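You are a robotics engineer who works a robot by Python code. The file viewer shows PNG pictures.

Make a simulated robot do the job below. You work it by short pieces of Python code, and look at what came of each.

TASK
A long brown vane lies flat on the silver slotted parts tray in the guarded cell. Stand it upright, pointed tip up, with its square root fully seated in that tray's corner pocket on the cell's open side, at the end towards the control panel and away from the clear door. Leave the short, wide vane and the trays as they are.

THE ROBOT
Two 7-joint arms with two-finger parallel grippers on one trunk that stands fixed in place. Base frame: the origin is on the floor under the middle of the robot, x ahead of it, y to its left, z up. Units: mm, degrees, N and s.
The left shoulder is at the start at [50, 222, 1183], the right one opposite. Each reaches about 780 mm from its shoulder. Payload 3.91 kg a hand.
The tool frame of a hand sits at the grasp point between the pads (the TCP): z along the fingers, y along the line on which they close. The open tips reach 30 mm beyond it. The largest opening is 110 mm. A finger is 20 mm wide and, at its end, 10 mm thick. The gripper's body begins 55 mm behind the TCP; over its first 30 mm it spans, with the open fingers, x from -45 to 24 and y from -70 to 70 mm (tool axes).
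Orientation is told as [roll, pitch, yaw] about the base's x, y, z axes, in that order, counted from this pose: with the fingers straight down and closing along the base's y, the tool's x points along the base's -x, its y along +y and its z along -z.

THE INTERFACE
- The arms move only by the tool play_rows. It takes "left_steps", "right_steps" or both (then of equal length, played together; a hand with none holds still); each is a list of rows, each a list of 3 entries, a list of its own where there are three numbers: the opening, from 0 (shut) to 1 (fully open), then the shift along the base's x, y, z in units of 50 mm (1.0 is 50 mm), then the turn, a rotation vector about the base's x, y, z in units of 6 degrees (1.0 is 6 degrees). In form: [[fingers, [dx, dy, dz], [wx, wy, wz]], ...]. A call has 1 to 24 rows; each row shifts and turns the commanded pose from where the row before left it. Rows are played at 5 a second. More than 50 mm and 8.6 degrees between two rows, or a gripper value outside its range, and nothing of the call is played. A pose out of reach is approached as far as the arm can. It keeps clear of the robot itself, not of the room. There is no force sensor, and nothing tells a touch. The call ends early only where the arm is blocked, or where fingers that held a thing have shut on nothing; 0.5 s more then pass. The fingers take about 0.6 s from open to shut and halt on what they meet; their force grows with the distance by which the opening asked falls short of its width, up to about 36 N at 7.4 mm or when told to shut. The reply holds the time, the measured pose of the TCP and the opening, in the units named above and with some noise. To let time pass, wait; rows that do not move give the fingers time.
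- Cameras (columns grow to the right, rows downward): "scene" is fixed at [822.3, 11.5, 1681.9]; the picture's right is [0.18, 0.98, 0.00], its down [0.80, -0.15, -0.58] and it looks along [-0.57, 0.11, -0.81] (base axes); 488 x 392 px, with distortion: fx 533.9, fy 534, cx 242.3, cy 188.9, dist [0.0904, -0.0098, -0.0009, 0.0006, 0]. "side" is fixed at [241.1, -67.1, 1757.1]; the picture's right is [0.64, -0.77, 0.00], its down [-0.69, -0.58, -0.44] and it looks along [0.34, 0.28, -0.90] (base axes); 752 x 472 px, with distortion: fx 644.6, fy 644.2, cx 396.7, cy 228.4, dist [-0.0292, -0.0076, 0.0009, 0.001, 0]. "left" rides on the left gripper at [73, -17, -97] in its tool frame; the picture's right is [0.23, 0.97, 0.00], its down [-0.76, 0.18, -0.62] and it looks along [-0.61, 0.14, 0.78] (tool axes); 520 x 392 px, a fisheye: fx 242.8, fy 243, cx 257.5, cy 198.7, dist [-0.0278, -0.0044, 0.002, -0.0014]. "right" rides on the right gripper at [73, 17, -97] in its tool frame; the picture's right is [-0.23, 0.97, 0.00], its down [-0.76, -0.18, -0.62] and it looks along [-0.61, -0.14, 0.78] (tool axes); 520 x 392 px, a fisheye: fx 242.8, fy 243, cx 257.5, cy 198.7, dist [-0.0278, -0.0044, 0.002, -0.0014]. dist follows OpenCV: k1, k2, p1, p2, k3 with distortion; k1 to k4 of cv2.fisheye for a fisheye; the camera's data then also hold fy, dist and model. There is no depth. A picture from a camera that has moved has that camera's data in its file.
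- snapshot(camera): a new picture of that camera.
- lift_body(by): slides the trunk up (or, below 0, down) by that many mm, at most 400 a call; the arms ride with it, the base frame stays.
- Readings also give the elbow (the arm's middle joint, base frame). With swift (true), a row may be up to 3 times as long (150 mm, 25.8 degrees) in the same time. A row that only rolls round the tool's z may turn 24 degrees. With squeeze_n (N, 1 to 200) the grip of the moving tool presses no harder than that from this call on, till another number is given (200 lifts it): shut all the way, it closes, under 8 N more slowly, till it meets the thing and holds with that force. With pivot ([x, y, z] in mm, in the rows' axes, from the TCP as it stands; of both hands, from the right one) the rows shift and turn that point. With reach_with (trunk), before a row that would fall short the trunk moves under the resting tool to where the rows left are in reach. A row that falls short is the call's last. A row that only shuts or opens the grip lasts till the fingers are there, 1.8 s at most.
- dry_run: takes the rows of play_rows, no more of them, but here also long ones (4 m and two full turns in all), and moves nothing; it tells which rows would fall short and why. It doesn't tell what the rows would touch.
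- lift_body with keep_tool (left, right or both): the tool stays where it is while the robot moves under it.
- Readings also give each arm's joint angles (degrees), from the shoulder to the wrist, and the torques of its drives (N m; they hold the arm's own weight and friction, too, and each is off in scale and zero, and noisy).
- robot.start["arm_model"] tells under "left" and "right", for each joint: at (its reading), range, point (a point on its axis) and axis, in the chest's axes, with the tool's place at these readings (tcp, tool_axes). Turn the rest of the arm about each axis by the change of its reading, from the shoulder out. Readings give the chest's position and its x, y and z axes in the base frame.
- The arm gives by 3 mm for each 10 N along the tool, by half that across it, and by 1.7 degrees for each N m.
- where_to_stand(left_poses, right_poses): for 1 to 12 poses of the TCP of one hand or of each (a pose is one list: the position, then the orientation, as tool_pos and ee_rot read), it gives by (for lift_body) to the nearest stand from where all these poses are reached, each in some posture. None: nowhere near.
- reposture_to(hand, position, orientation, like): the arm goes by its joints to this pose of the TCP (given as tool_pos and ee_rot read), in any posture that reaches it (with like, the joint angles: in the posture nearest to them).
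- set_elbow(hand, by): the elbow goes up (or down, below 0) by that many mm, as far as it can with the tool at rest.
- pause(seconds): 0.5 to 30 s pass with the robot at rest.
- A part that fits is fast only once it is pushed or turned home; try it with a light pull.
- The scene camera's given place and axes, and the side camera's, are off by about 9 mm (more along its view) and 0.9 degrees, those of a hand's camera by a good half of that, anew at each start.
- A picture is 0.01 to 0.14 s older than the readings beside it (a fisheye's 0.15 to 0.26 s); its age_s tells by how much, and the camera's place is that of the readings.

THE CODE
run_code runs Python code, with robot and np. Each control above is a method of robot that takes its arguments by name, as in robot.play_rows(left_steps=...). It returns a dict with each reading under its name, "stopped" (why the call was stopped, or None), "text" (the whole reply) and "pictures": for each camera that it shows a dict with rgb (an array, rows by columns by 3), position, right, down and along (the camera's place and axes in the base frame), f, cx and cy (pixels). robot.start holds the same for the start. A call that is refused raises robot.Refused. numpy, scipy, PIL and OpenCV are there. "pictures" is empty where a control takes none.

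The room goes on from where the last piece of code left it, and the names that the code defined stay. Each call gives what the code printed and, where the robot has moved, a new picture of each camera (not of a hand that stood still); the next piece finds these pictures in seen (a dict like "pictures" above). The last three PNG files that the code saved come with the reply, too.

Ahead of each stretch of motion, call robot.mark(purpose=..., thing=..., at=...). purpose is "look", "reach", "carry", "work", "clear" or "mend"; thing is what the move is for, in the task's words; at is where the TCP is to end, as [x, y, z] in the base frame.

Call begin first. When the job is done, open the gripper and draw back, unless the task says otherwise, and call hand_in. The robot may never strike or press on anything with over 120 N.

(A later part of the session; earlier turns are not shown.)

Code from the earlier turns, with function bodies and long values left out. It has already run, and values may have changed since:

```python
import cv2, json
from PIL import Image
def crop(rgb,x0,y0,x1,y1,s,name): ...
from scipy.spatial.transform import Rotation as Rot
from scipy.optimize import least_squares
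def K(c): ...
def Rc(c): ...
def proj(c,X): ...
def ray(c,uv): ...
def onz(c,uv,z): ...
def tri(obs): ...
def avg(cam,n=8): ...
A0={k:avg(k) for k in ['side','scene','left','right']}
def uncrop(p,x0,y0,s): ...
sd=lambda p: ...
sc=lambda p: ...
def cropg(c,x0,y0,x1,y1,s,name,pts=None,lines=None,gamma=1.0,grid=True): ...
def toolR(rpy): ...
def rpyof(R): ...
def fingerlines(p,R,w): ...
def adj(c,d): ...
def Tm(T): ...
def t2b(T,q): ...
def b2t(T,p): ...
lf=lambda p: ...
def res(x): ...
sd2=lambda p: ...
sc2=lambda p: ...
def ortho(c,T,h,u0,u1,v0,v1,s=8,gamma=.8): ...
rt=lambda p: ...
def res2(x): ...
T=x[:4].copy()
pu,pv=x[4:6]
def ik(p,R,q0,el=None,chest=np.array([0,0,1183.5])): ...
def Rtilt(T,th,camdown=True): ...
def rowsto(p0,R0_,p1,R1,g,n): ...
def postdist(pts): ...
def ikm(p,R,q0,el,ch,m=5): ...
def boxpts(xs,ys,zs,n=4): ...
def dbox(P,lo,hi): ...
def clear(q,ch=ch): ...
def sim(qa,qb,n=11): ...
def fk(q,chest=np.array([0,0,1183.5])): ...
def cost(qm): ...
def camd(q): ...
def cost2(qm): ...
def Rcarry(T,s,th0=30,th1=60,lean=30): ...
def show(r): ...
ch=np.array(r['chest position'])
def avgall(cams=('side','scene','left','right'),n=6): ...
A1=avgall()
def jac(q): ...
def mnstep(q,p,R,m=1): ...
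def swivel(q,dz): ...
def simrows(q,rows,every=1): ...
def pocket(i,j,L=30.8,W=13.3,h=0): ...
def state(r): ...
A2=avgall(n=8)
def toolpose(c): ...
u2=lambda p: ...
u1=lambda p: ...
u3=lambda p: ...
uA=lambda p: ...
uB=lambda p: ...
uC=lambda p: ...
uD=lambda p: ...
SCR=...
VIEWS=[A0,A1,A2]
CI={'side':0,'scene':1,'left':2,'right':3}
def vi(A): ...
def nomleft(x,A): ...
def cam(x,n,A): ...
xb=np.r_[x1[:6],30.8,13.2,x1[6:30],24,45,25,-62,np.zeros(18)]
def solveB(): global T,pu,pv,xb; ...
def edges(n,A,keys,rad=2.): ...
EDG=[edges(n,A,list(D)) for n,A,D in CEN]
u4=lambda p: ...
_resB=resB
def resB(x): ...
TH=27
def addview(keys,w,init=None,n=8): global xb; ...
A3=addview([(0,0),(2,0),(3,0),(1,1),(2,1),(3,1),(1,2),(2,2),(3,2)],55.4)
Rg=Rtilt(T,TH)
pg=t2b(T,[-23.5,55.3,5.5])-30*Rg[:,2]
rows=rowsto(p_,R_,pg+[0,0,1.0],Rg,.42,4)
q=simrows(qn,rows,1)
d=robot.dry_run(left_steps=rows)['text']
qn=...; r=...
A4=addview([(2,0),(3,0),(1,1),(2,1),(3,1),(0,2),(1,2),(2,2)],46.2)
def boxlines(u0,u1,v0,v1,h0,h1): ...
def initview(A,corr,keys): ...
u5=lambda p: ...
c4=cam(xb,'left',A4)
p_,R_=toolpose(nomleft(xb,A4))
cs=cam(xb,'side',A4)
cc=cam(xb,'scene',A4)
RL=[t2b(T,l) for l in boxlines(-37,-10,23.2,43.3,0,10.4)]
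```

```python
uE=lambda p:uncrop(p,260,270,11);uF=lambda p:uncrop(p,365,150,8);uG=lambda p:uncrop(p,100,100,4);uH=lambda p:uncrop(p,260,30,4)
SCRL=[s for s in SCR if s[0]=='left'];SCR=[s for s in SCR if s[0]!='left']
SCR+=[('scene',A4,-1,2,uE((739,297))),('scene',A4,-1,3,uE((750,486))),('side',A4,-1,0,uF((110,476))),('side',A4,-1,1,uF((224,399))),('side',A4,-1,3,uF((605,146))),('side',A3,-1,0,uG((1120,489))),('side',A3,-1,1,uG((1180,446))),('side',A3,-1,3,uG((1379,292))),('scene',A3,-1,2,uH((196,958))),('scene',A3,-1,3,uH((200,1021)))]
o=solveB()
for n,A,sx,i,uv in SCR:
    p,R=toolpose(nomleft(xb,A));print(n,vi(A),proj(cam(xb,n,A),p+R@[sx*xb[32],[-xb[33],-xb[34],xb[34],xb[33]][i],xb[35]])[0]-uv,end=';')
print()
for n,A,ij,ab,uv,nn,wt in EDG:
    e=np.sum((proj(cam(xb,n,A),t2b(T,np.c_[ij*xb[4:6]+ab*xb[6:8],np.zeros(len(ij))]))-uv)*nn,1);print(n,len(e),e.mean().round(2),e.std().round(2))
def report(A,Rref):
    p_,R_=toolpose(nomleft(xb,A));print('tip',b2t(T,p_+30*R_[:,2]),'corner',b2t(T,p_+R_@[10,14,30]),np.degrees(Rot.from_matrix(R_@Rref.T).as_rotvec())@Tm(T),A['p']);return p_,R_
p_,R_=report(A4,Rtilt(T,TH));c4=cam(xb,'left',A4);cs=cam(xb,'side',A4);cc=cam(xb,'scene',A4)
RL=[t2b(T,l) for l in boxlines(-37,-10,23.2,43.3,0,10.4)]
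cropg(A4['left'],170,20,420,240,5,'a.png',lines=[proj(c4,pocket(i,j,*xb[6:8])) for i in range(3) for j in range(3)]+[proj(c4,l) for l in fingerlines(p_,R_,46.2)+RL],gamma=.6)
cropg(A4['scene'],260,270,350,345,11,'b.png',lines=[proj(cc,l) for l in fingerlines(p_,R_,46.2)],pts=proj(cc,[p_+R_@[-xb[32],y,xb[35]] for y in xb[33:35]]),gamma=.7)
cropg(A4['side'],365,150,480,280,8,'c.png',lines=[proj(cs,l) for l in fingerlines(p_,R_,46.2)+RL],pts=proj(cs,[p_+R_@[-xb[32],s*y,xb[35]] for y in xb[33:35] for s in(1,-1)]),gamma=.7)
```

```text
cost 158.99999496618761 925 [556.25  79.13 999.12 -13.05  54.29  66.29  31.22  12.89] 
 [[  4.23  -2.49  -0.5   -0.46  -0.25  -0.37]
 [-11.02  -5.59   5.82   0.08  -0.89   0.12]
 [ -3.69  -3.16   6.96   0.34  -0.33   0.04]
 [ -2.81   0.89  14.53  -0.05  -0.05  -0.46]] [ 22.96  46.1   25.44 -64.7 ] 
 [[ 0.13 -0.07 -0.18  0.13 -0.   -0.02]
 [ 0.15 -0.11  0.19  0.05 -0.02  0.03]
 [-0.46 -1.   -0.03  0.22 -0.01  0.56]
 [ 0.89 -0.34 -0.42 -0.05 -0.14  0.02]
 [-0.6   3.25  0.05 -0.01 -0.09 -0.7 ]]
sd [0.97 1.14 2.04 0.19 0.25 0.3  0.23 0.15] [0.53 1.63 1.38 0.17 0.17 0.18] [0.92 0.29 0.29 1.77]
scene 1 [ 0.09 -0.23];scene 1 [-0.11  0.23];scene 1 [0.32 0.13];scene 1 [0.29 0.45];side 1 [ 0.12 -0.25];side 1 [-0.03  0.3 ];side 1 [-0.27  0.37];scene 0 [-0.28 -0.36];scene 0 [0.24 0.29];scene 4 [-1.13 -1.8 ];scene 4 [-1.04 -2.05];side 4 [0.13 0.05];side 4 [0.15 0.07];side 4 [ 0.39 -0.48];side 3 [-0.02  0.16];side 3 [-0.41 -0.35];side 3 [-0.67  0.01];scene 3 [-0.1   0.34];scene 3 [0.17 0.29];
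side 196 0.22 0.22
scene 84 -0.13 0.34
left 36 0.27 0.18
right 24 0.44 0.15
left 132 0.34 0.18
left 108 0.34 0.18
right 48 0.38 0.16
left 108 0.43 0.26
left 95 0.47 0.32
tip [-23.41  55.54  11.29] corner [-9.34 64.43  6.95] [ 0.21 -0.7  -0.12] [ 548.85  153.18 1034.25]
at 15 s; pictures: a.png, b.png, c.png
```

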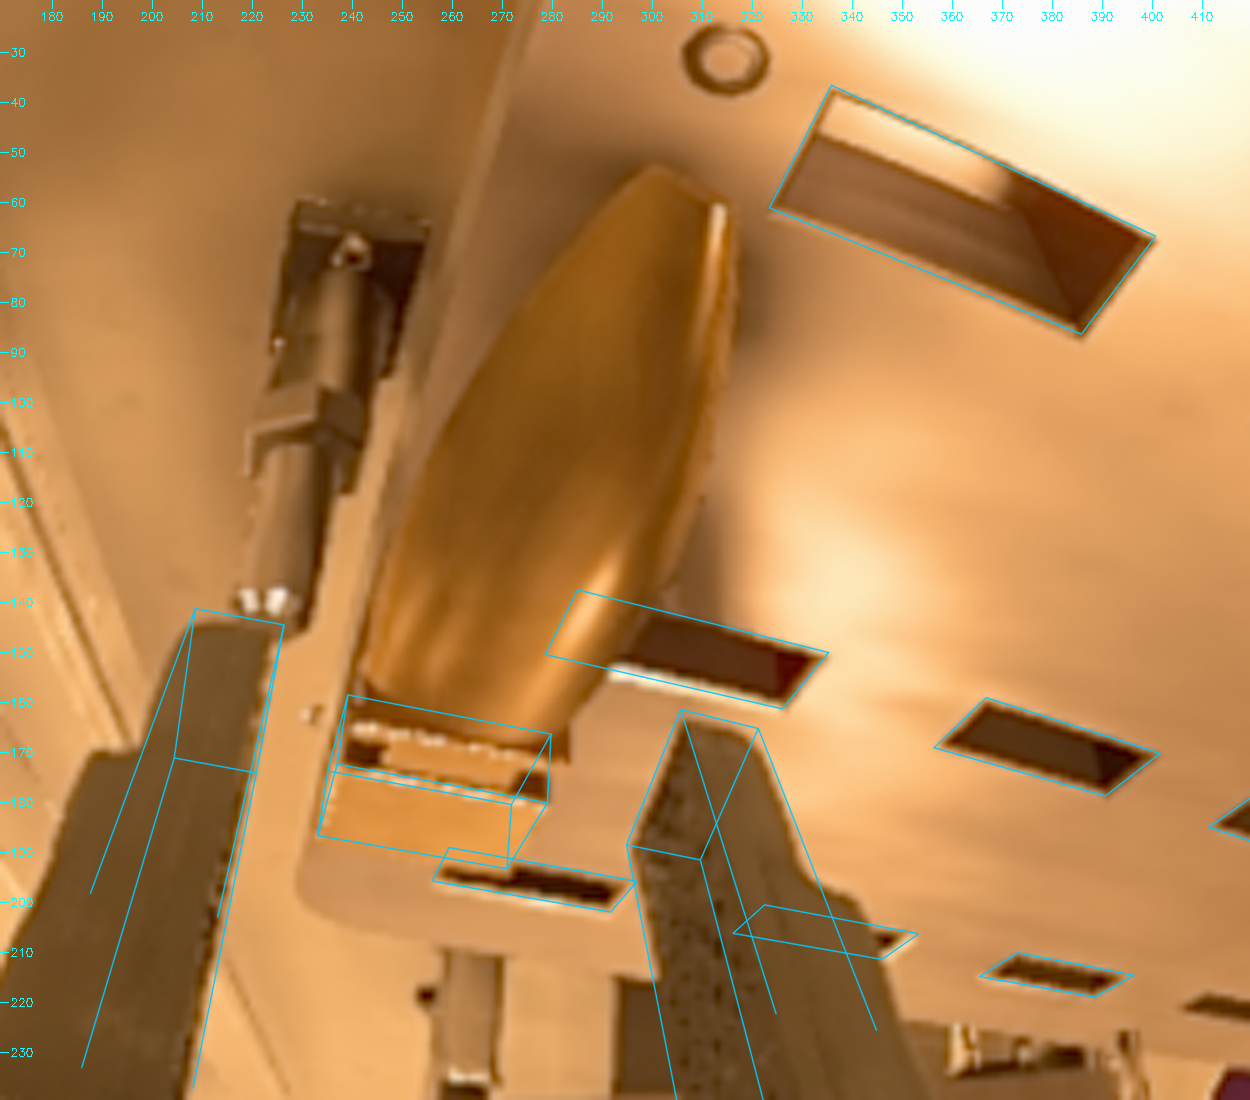

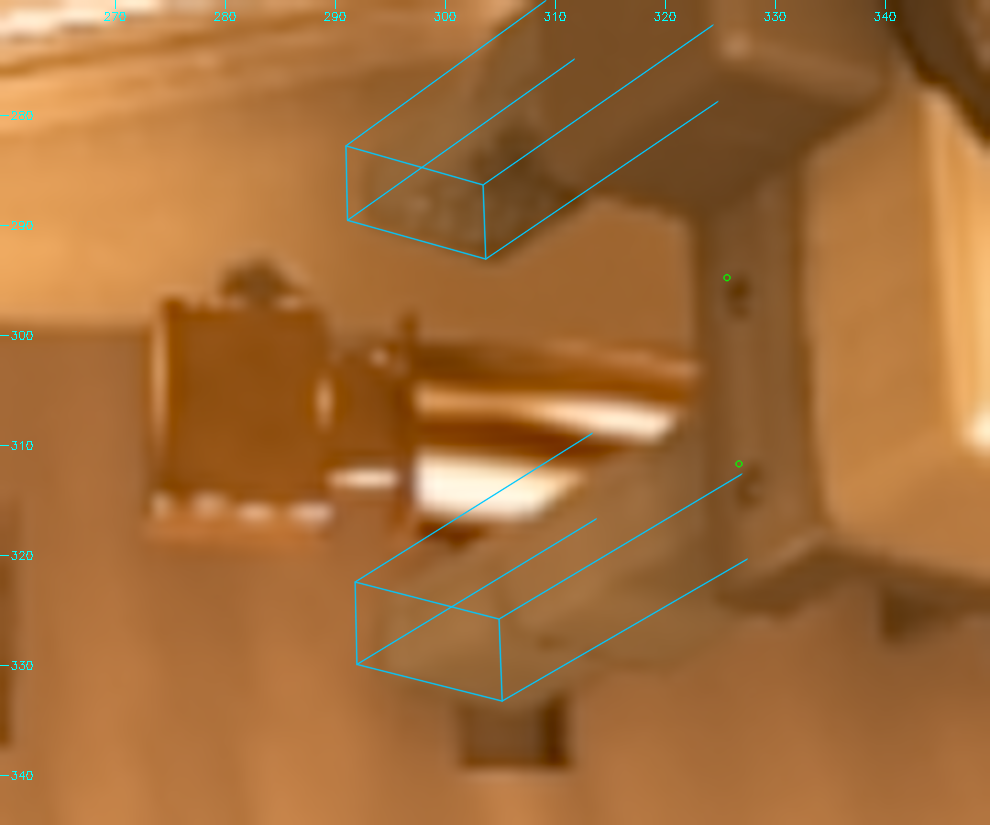

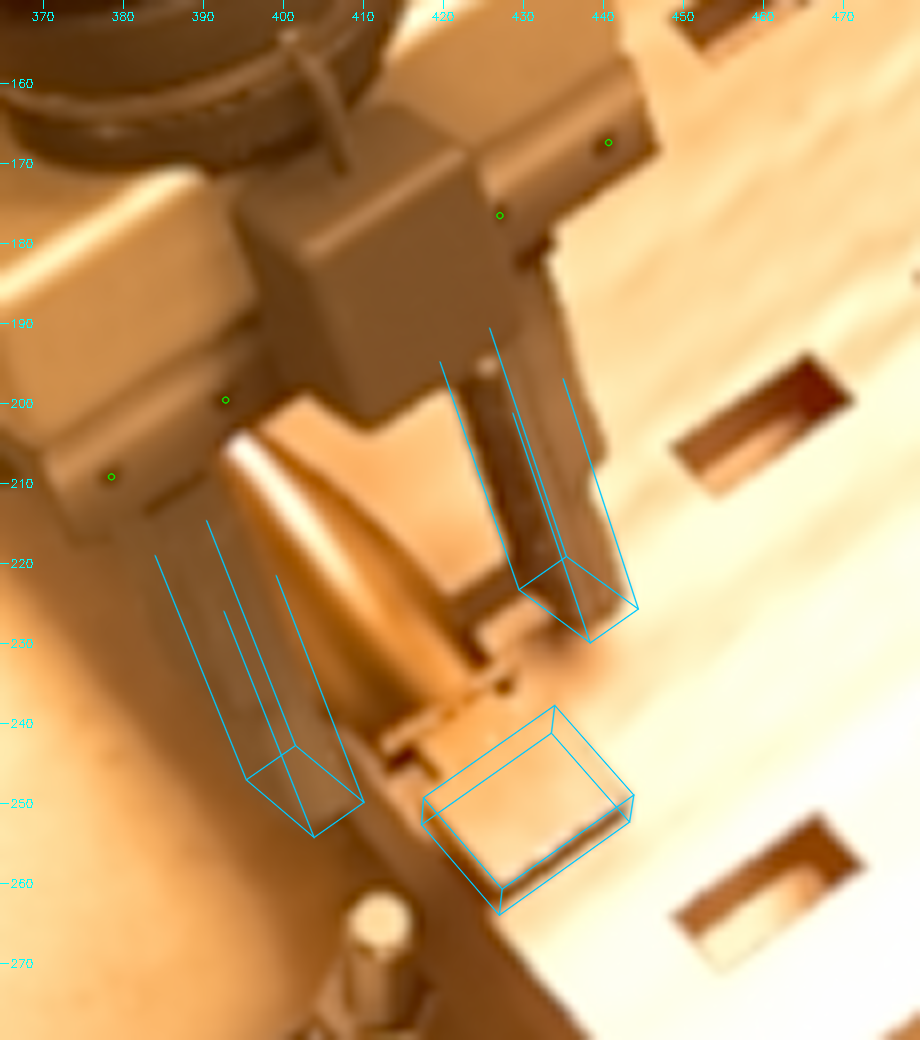

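```python
def eres(E):
    n,A,ij,ab,uv,nn,wt=E
    return np.sum((proj(cam(xb,n,A),t2b(T,np.c_[ij*xb[4:6]+ab*xb[6:8],np.zeros(len(ij))]))-uv)*nn,1)
for n,keys in(('side',[(0,0),(1,0),(1,1),(3,0),(3,3)]),('scene',[(0,0),(1,0),(1,1),(0,3),(1,3)])):
    for A in(A0,A4):
        E=edges(n,A,keys);print(n,np.linalg.lstsq(np.c_[E[5],np.ones(len(E[5]))],eres(E),rcond=None)[0])
c3=cam(xb,'left',A3)
cropg(A3['left'],230,0,520,200,5,'a.png',lines=[proj(c3,pocket(i,j,*xb[6:8])) for i in range(4) for j in range(3)]+[proj(c3,l) for l in RL],pts=EDG[-2][4],gamma=.8)
cropg(A4['left'],230,20,520,240,5,'b.png',lines=[proj(c4,pocket(i,j,*xb[6:8])) for i in range(4) for j in range(3)],pts=EDG[-1][4],gamma=.8)
```

```text
side [ 0.09 -0.05  0.17]
side [ 0.09 -0.06  0.17]
scene [-0.05  0.05 -0.18]
scene [-0.07  0.08 -0.23]
at 15 s; pictures: a.png, b.png
```

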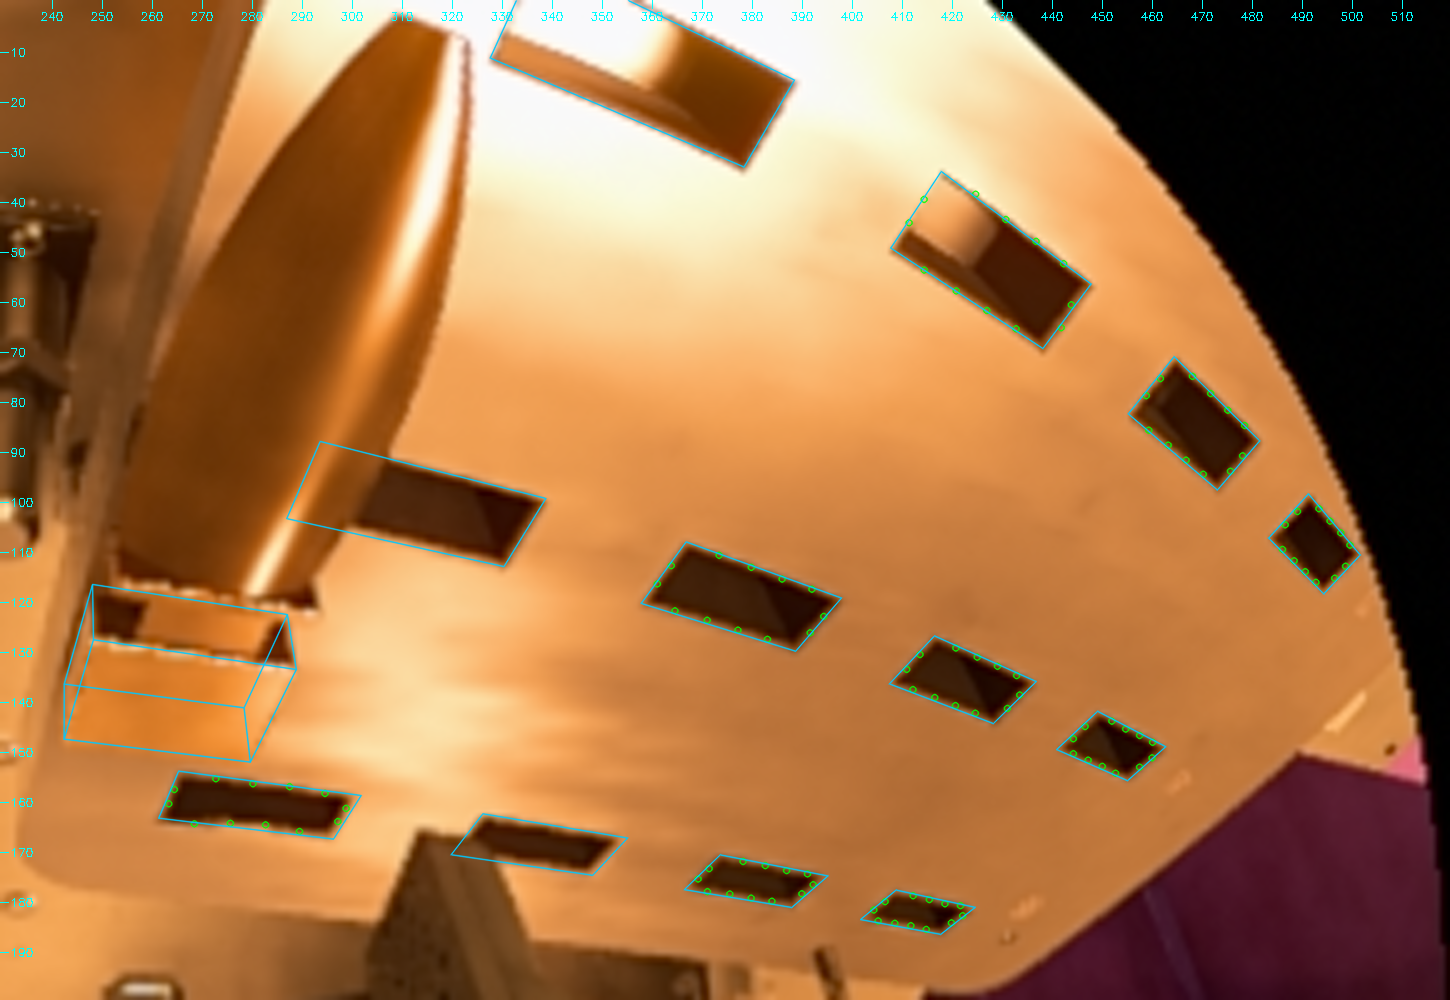

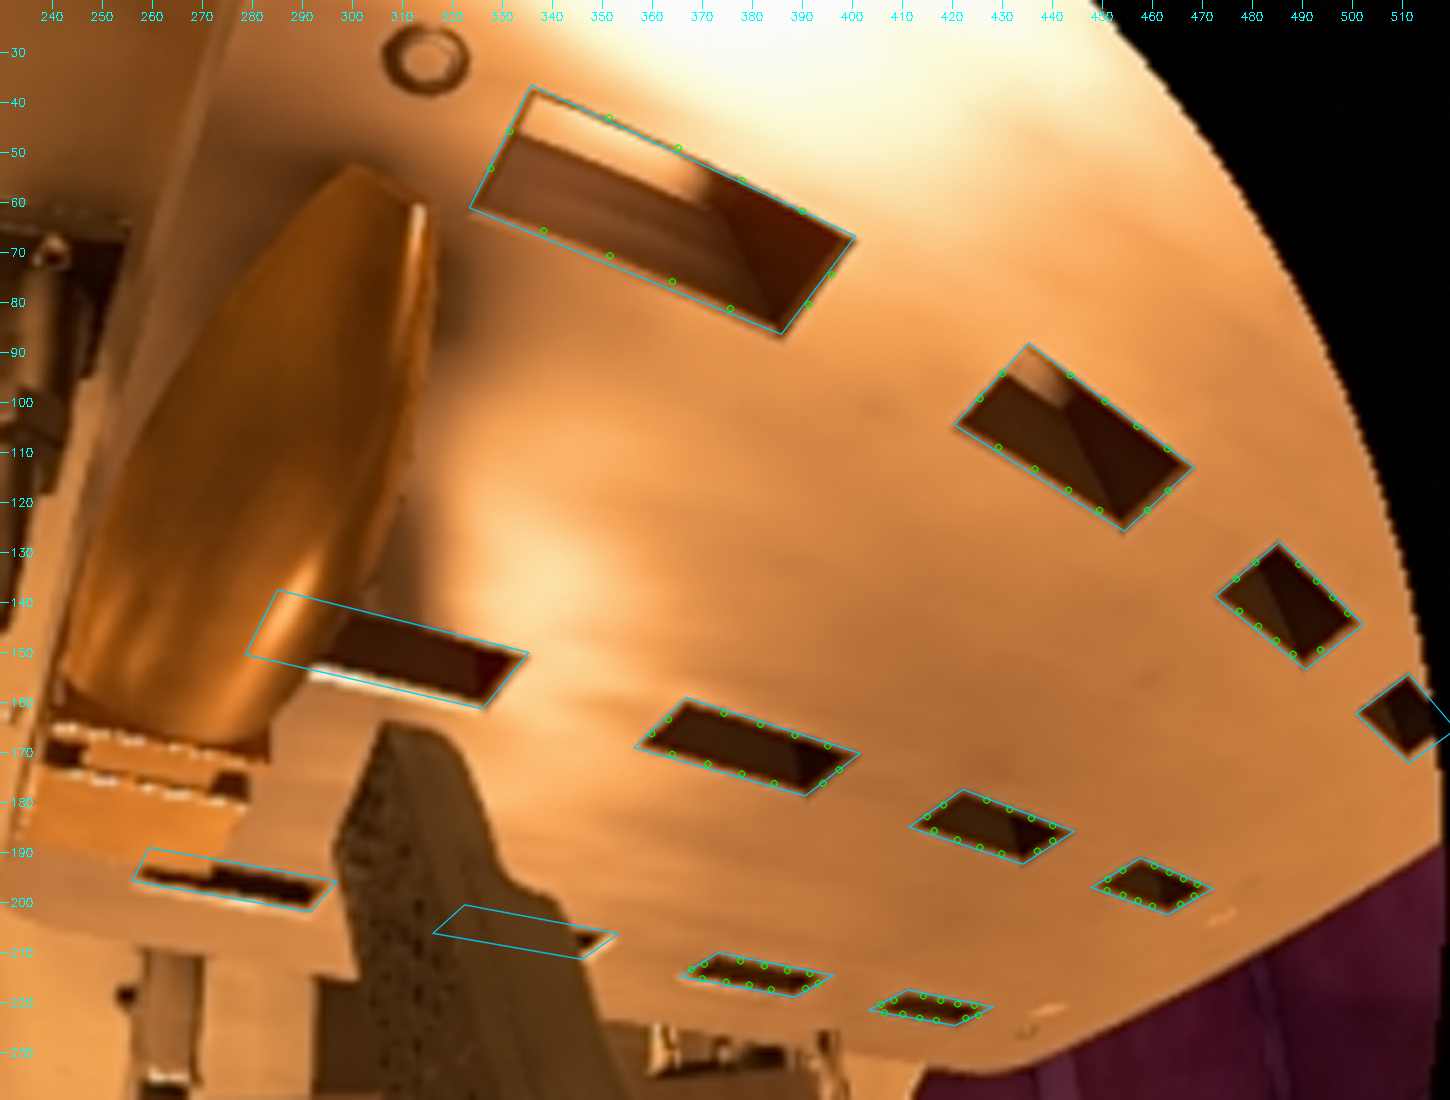

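```python
EX=np.zeros(8) # df dfy dcx dcy dk1 tiltu tiltv h
def Tm(T):
    return Rot.from_euler('xyz',[EX[5],EX[6],T[3]],degrees=True).as_matrix()
def cam(x,n,A):
    c=adj(nomleft(x,A) if n=='left' else A[n],x[8+6*CI[n]:14+6*CI[n]])
    if n=='left':
        c['f']=c['f']+EX[0];c['fy']=c['fy']+EX[0]+EX[1];c['cx']=c['cx']+EX[2];c['cy']=c['cy']+EX[3];c['dist']=c['dist']+[EX[4],0,0,0]
    return c
def solveX(pr):
    global xb,T,pu,pv
    def f(z):
        EX[:]=z[:8];return np.r_[resB(z[8:]),z[:8]/pr]
    o=least_squares(f,np.r_[np.zeros(8),xb],loss='soft_l1',max_nfev=40,x_scale='jac');EX[:]=o.x[:8];xb=o.x[8:];T=xb[:4].copy();pu,pv=xb[4:6]
    print('cost',o.cost,EX.round(4).tolist(),xb[:8],'\n',xb[8:32].reshape(4,6),xb[32:36],'\n',xb[36:].reshape(-1,6));report(A4,Rtilt(T,TH))
solveX(np.array([1e-3,1e-3,1e-3,1e-3,1e-5,1,1,1]))
solveX(np.array([3,.5,3,3,.01,1e-3,1e-3,1]))
solveX(np.array([3,.5,3,3,.01,1,1,1]))
```

```text
cost 158.5141350236646 [0.0, -0.0, 0.0, -0.0, 0.0, -0.1061, 0.1634, 0.0] [556.01  78.77 998.44 -12.99  54.32  66.31  31.23  12.89] 
 [[  5.38  -4.21  -0.36  -0.29  -0.18  -0.34]
 [-10.24  -4.41   5.99   0.    -0.8    0.1 ]
 [ -3.75  -3.53   7.42   0.36  -0.32   0.14]
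 [ -2.69   0.92  15.71  -0.11  -0.03  -0.42]] [ 23.04  46.09  25.43 -64.2 ] 
 [[ 0.13 -0.16 -0.25  0.02  0.01 -0.05]
 [ 0.1   0.12  0.12  0.05 -0.06  0.1 ]
 [-0.46 -1.02  0.01  0.25  0.02  0.64]
 [ 0.88 -0.52 -0.36 -0.01 -0.12  0.1 ]
 [-0.6   2.95  0.14  0.04 -0.07 -0.63]]
tip [-23.33  55.91  11.79] corner [-9.24 64.8   7.49] [ 0.26 -0.8  -0.15] [ 548.85  153.18 1034.25]
cost 158.14457395280436 [-0.5896, -0.3634, -0.2243, 0.0871, 0.0018, -0.0, 0.0, -0.0] [556.19  79.   999.38 -13.02  54.29  66.2   31.22  12.87] 
 [[  3.23  -2.35   0.03  -0.46  -0.33  -0.33]
 [-10.22  -4.74   5.96   0.01  -0.82   0.11]
 [ -3.9   -2.58   7.48   0.29  -0.28   0.05]
 [ -2.77   1.    14.41  -0.04  -0.04  -0.46]] [ 22.94  46.11  25.45 -64.53] 
 [[ 0.13 -0.07 -0.16  0.09  0.03  0.  ]
 [ 0.11 -0.12  0.11  0.07  0.02  0.06]
 [-0.38 -1.03  0.12  0.23 -0.02  0.52]
 [ 0.85 -0.29 -0.44 -0.06 -0.17  0.  ]
 [-0.63  3.22 -0.01 -0.01 -0.12 -0.71]]
tip [-23.33  55.77  11.01] corner [-9.26 64.67  6.68] [ 0.22 -0.72 -0.12] [ 548.85  153.18 1034.25]
cost 157.68354891924622 [-0.5786, -0.3415, -0.2223, 0.1067, 0.0018, -0.0647, 0.1759, 0.0] [555.93  78.76 998.69 -12.98  54.32  66.22  31.23  12.87] 
 [[ 4.54 -3.8   0.2  -0.32 -0.24 -0.33]
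 [-9.7  -3.47  6.15 -0.08 -0.75  0.1 ]
 [-3.96 -2.87  7.87  0.29 -0.28  0.15]
 [-2.58  0.97 15.53 -0.1  -0.02 -0.42]] [ 23.01  46.09  25.44 -64.09] 
 [[ 0.12 -0.15 -0.23  0.01  0.03 -0.04]
 [ 0.05  0.1   0.05  0.07 -0.03  0.12]
 [-0.37 -1.07  0.17  0.25  0.03  0.6 ]
 [ 0.83 -0.48 -0.39 -0.04 -0.14  0.09]
 [-0.65  2.91  0.05  0.02 -0.1  -0.63]]
tip [-23.25  56.07  11.46] corner [-9.17 64.96  7.16] [ 0.24 -0.82 -0.15] [ 548.85  153.18 1034.25]
at 15 s; pictures: none, as the robot has not moved
```

```python
EX[:]=0;solveB()
for A in(A2,A3,A4):
    a=A1['left']['f32'][255:320,80:440].mean(2);b=A['left']['f32'][255:320,80:440].mean(2);print(cv2.phaseCorrelate(a.astype(float),b.astype(float)),A['p'],rpyof(A['R']))
cs=cam(xb,'side',A4);cc=cam(xb,'scene',A4)
ims=[]
for A,w in((A3,55.4),(A4,46.2)):
    p,R=toolpose(nomleft(xb,A));cr=cam(xb,'right',A)
    cropg(A['scene'],270,225,370,345,7,'t.png',lines=[proj(cc,l) for l in fingerlines(p,R,w)],pts=proj(cc,[p+R@[-xb[32],y,xb[35]] for y in xb[33:35]]),gamma=.7);i1=np.array(Image.open('t.png'))
    cropg(A['right'],335,150,405,220,10,'t.png',lines=[proj(cr,l) for l in fingerlines(p,R,w)],gamma=.7);ims.append(np.vstack([i1,np.array(Image.open('t.png'))]))
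import os;os.remove('t.png')
Image.fromarray(np.hstack(ims)).save('a.png')
cropg(A4['side'],280,40,480,280,5,'b.png',gamma=.7)
```

```text
cost 158.99999495870904 925 [556.25  79.13 999.12 -13.05  54.29  66.29  31.22  12.89] 
 [[  4.23  -2.49  -0.5   -0.46  -0.25  -0.37]
 [-11.02  -5.59   5.82   0.08  -0.89   0.12]
 [ -3.69  -3.16   6.96   0.34  -0.33   0.04]
 [ -2.81   0.89  14.53  -0.05  -0.05  -0.46]] [ 22.96  46.1   25.44 -64.7 ] 
 [[ 0.13 -0.07 -0.18  0.13 -0.   -0.02]
 [ 0.15 -0.11  0.19  0.05 -0.02  0.03]
 [-0.46 -1.   -0.03  0.22 -0.01  0.56]
 [ 0.89 -0.34 -0.42 -0.05 -0.14  0.02]
 [-0.6   3.25  0.05 -0.01 -0.09 -0.7 ]]
sd [0.97 1.14 2.04 0.19 0.25 0.3  0.23 0.15] [0.53 1.63 1.38 0.17 0.17 0.18] [0.92 0.29 0.29 1.77]
((0.4770458380194498, -0.03901412274219496), 0.2606191416937213) [ 516.5  108.9 1093.6] [  18.8  -14.1 -107.6]
((0.35354248156673407, -0.24793201365919515), 0.339795311015483) [ 535.75  135.72 1064.67] [   7.67  -22.47 -105.28]
((0.2712492184449786, -0.9095304804991002), 0.11828172142914929) [ 548.85  153.18 1034.25] [   0.04  -26.91 -102.97]
at 15 s; pictures: a.png, b.png
```

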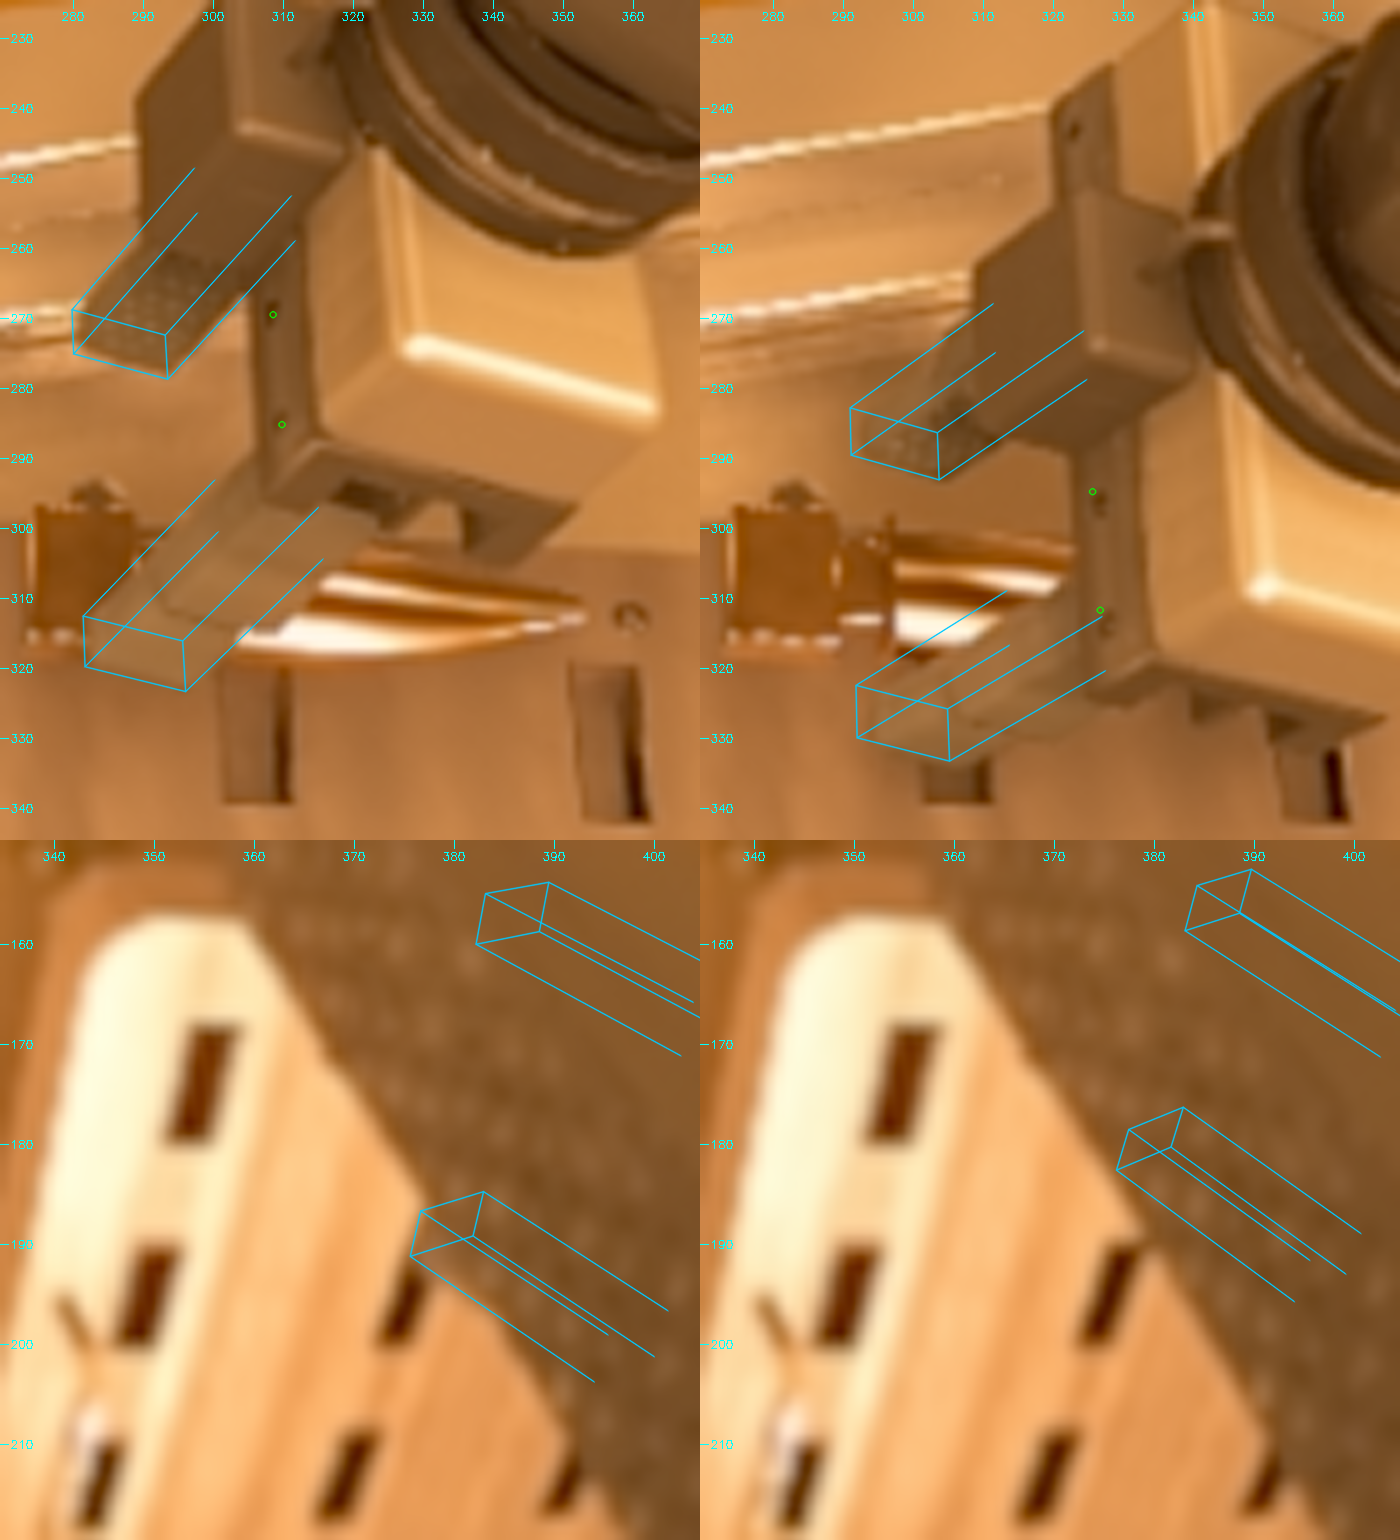

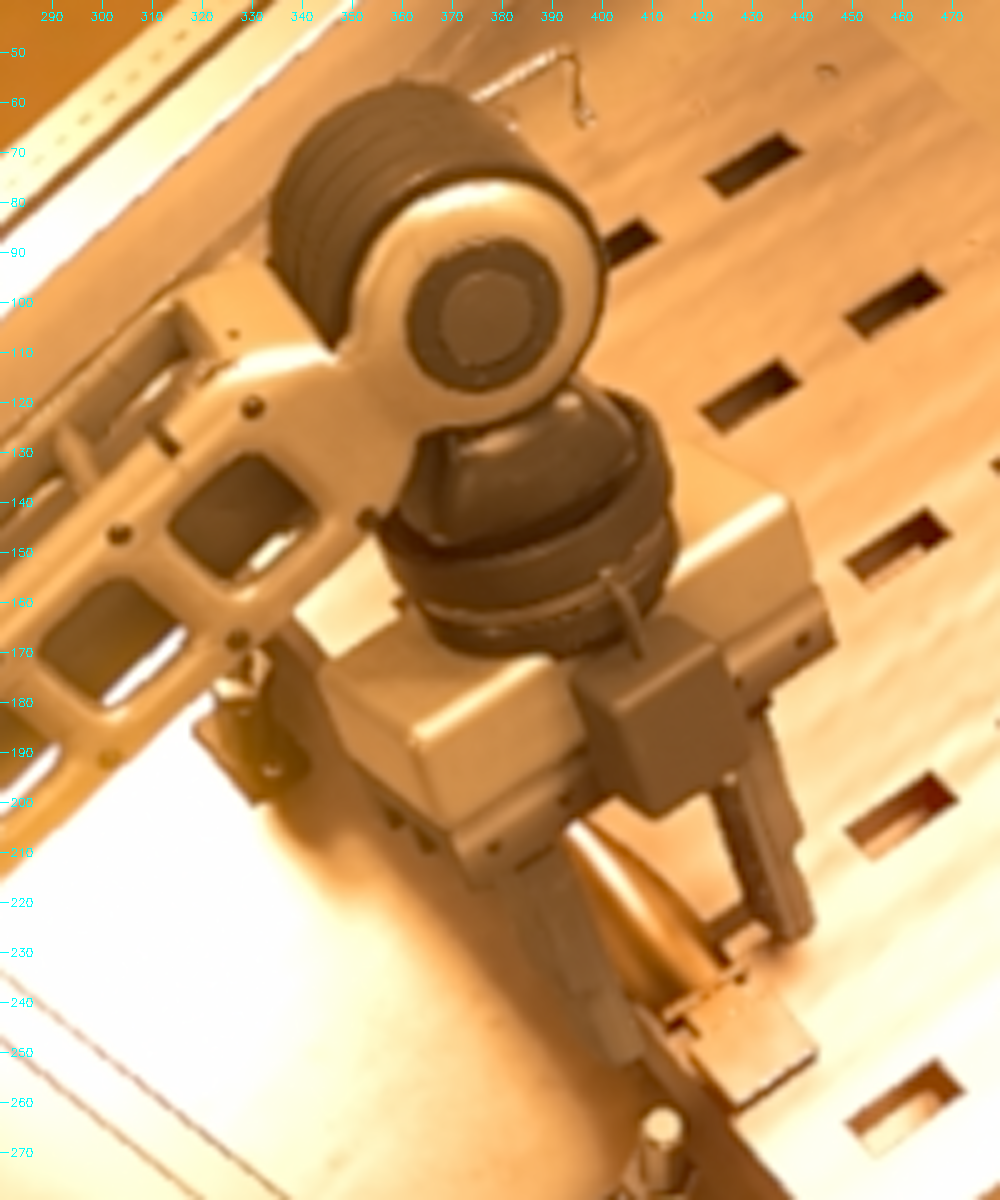

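```python
r=robot.pause(seconds=0.5);show(r);pn,Rn,qn=state(r);print(clear(qn,ch))
A5=addview([(2,0),(3,0),(1,1),(2,1),(3,1),(0,2),(1,2),(2,2)],46.2,init=np.zeros(6))
p_,R_=report(A5,Rtilt(T,TH));c5=cam(xb,'left',A5)
cropg(A5['left'],170,20,420,240,5,'a.png',lines=[proj(c5,pocket(i,j,*xb[6:8])) for i in range(3) for j in range(3)]+[proj(c5,l) for l in fingerlines(p_,R_,46.2)+RL],gamma=.6)
```

```text
None {'clock': 15.1, 'left_tool_pos': [549.0, 153.0, 1034.7], 'left_ee_rot': [0.2, -26.9, -102.9], 'left_width': 46.2, 'left_joint angles': [57.6, 15.6, -23.7, 63.6, 59.9, -110.7, -77.2], 'left_joint torques': [14.28, 0.17, 2.77, 5.18, 0.38, 0.02, -0.06], 'left_elbow': [302.2, 294.2, 1101.8], 'chest position': [-0.4, -0.7, 1240.2]}
{'tcp': array([ 549.,  153., 1033.]), 'el': array([ 304.,  294., 1100.]), 'post': 80, 'arm': 56, 'tab': 1, 'rh': 249, 'body': 345}
cost 189.0081801045974 1027 [ 555.7    79.17 1000.12  -13.08   54.16   66.13   31.34   12.85] 
 [[  3.5   -2.46   0.34  -0.46  -0.29  -0.39]
 [-10.94  -6.03   6.95   0.07  -0.89   0.08]
 [ -3.64  -2.9    6.82   0.4   -0.3    0.02]
 [ -2.25   1.17  13.91  -0.07  -0.01  -0.47]] [ 22.88  46.02  25.4  -65.14] 
 [[ 0.02 -0.15 -0.13  0.09  0.03 -0.03]
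 [-0.02  0.07  0.33 -0.02  0.    0.04]
 [-0.73 -0.61 -0.07  0.18 -0.01  0.55]
 [ 0.43  0.12 -0.33 -0.09 -0.14  0.02]
 [-1.23  3.85  0.2  -0.08 -0.09 -0.7 ]
 [ 1.09 -1.25 -0.45  0.34  0.04 -0.03]]
sd [0.92 1.11 2.05 0.18 0.25 0.3  0.21 0.13] [0.52 1.62 1.38 0.16 0.17 0.17] [0.91 0.29 0.3  1.79]
tip [-22.57  57.41   7.19] corner [-8.58 66.34  2.67] [-0.15 -0.19  0.15] [ 548.7   152.96 1034.38]
at 15 s; pictures: scene, side, a.png
```

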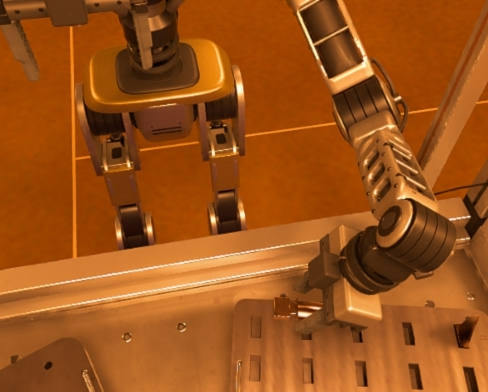

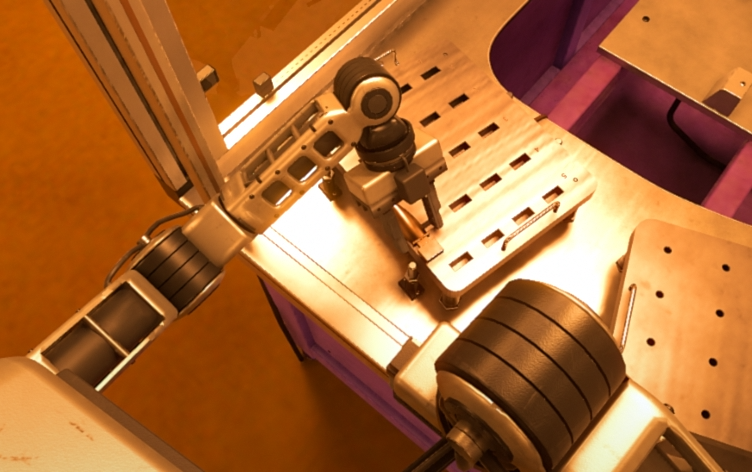

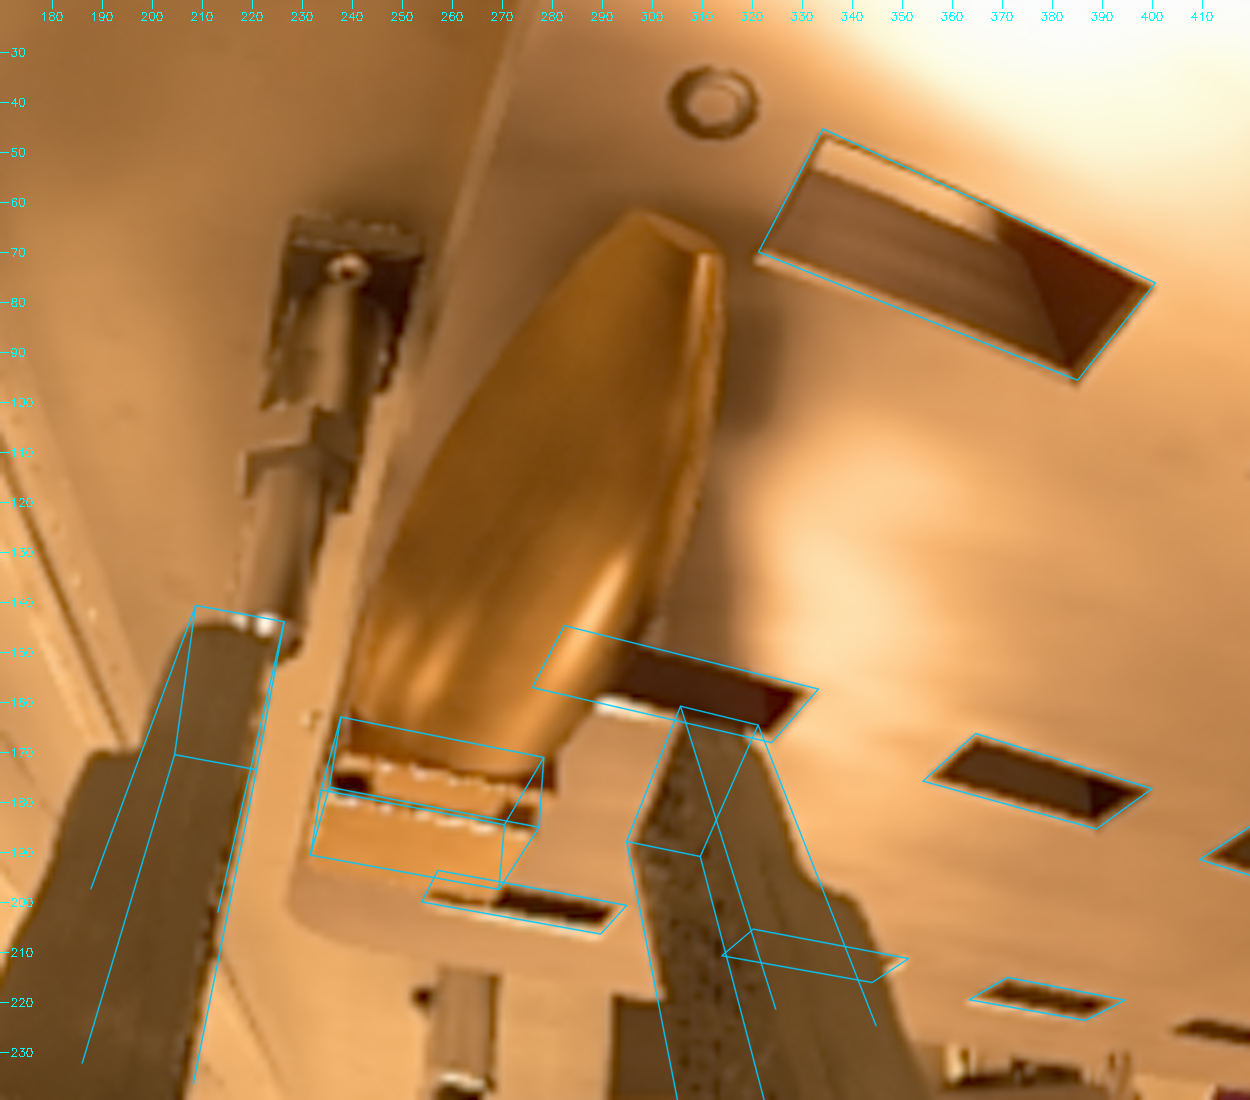

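```python
EDG[:]=[e for e in EDG if e[1] is not A4]
SCR=[(n,A5 if A is A4 else A,sx,i,uv) for n,A,sx,i,uv in SCR]+SCRL+[('scene',A5,-1,0,uncrop((1074-700,131),270,225,7))]
# stale hand views get their own loose pose
STALE=[]
for A in(A2,A3):
    B=dict(A);k=36+6*vi(A);VIEWS.append(B);xb=np.r_[xb,xb[k:k+6]];xb[k:k+6]=0;STALE.append(vi(B))
    EDG[:]=[(e[0],B,*e[2:]) if(e[1] is A and e[0]=='left') else e for e in EDG]
def resB(x):
    r=_resB(x);n=6*len(VIEWS);r[-n:]=x[36:]/np.concatenate([[3,3,3,1,1,1] if i in STALE else [.6,.6,.6,.2,.2,.2] for i in range(len(VIEWS))]);return r
solveB();p_,R_=report(A5,Rtilt(T,TH));c5=cam(xb,'left',A5);cs=cam(xb,'side',A5);cc=cam(xb,'scene',A5)
c2=cam(xb,'left',VIEWS[STALE[0]])
for k,(a,b,d) in {'rootfar end':((735,645),(341,360),(474,917)),'rootnear end':((574,768),(344,172),(153,897)),'rootfar top':((645,533),(500,368),(540,716)),'rootnear top':((482,650),(497,180),(212,677)),'platfar':((583,482),(574,375),(580,605)),'platnear':((428,585),(572,185),(255,565))}.items():
    X,e=tri([(cs,sd2(a)),(cc,sc2(b)),(c2,u4(d)),(c2,u4(d))]);print(k,b2t(T,X),np.array(e))
RL=[t2b(T,l) for l in boxlines(-37,-10,23.2,43.3,0,10.6)+boxlines(-37,-10,53,55,0,10.6)]
cropg(A5['left'],190,130,340,230,9,'a.png',lines=[proj(c5,pocket(i,j,*xb[6:8])) for i in range(3) for j in range(3)]+[proj(c5,l) for l in fingerlines(p_,R_,46.2)+RL],gamma=.6)
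cropg(A5['scene'],260,270,350,345,11,'b.png',lines=[proj(cc,l) for l in fingerlines(p_,R_,46.2)],pts=proj(cc,[p_+R_@[-xb[32],y,xb[35]] for y in xb[33:35]]),gamma=.7)
```

```text
cost 145.7151729567795 954 [ 554.79   79.59 1000.48  -13.09   54.04   65.96   31.15   12.89] 
 [[  4.29  -2.58   1.95  -0.44  -0.2   -0.42]
 [-11.14  -2.5    8.38  -0.25  -0.93   0.12]
 [ -3.34  -3.44   6.06   0.48  -0.24   0.08]
 [ -1.67   1.03  13.54  -0.12   0.01  -0.45]] [ 23.11  45.9   25.19 -64.94] 
 [[-0.07 -0.22 -0.29  0.01 -0.03 -0.03]
 [ 0.02  0.33  0.15 -0.05  0.05 -0.  ]
 [ 0.   -0.    0.   -0.    0.   -0.  ]
 [ 0.26 -0.06 -0.38  0.03 -0.04  0.02]
 [ 0.    0.   -0.    0.    0.   -0.  ]
 [-0.14 -0.39  0.12  0.22  0.02 -0.07]
 [-1.73 -0.12  0.45  0.14 -0.07  0.49]
 [-0.3   0.51  0.15 -0.09 -0.1  -0.03]]
sd [0.59 0.8  1.26 0.13 0.16 0.18 0.2  0.14] [0.21 0.81 1.03 0.14 0.12 0.09] [0.28 0.21 0.15 1.29]
tip [-22.57  56.28   7.2 ] corner [-8.58 65.22  2.7 ] [-0.02 -0.2   0.15] [ 548.7   152.96 1034.38]
rootfar end [-10.12  23.55  11.13] [0.81 0.4  0.57 0.57]
rootnear end [-37.07  23.1   10.54] [0.79 0.66 0.3  0.3 ]
rootfar top [-10.13  43.35  10.85] [0.81 0.81 0.   0.  ]
rootnear top [-36.73  43.26  10.54] [0.82 0.98 0.1  0.1 ]
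platfar [-10.41  53.56  10.31] [1.05 0.35 0.44 0.44]
platnear [-36.37  53.59  11.69] [0.5  0.59 0.25 0.25]
at 15 s; pictures: a.png, b.png
```

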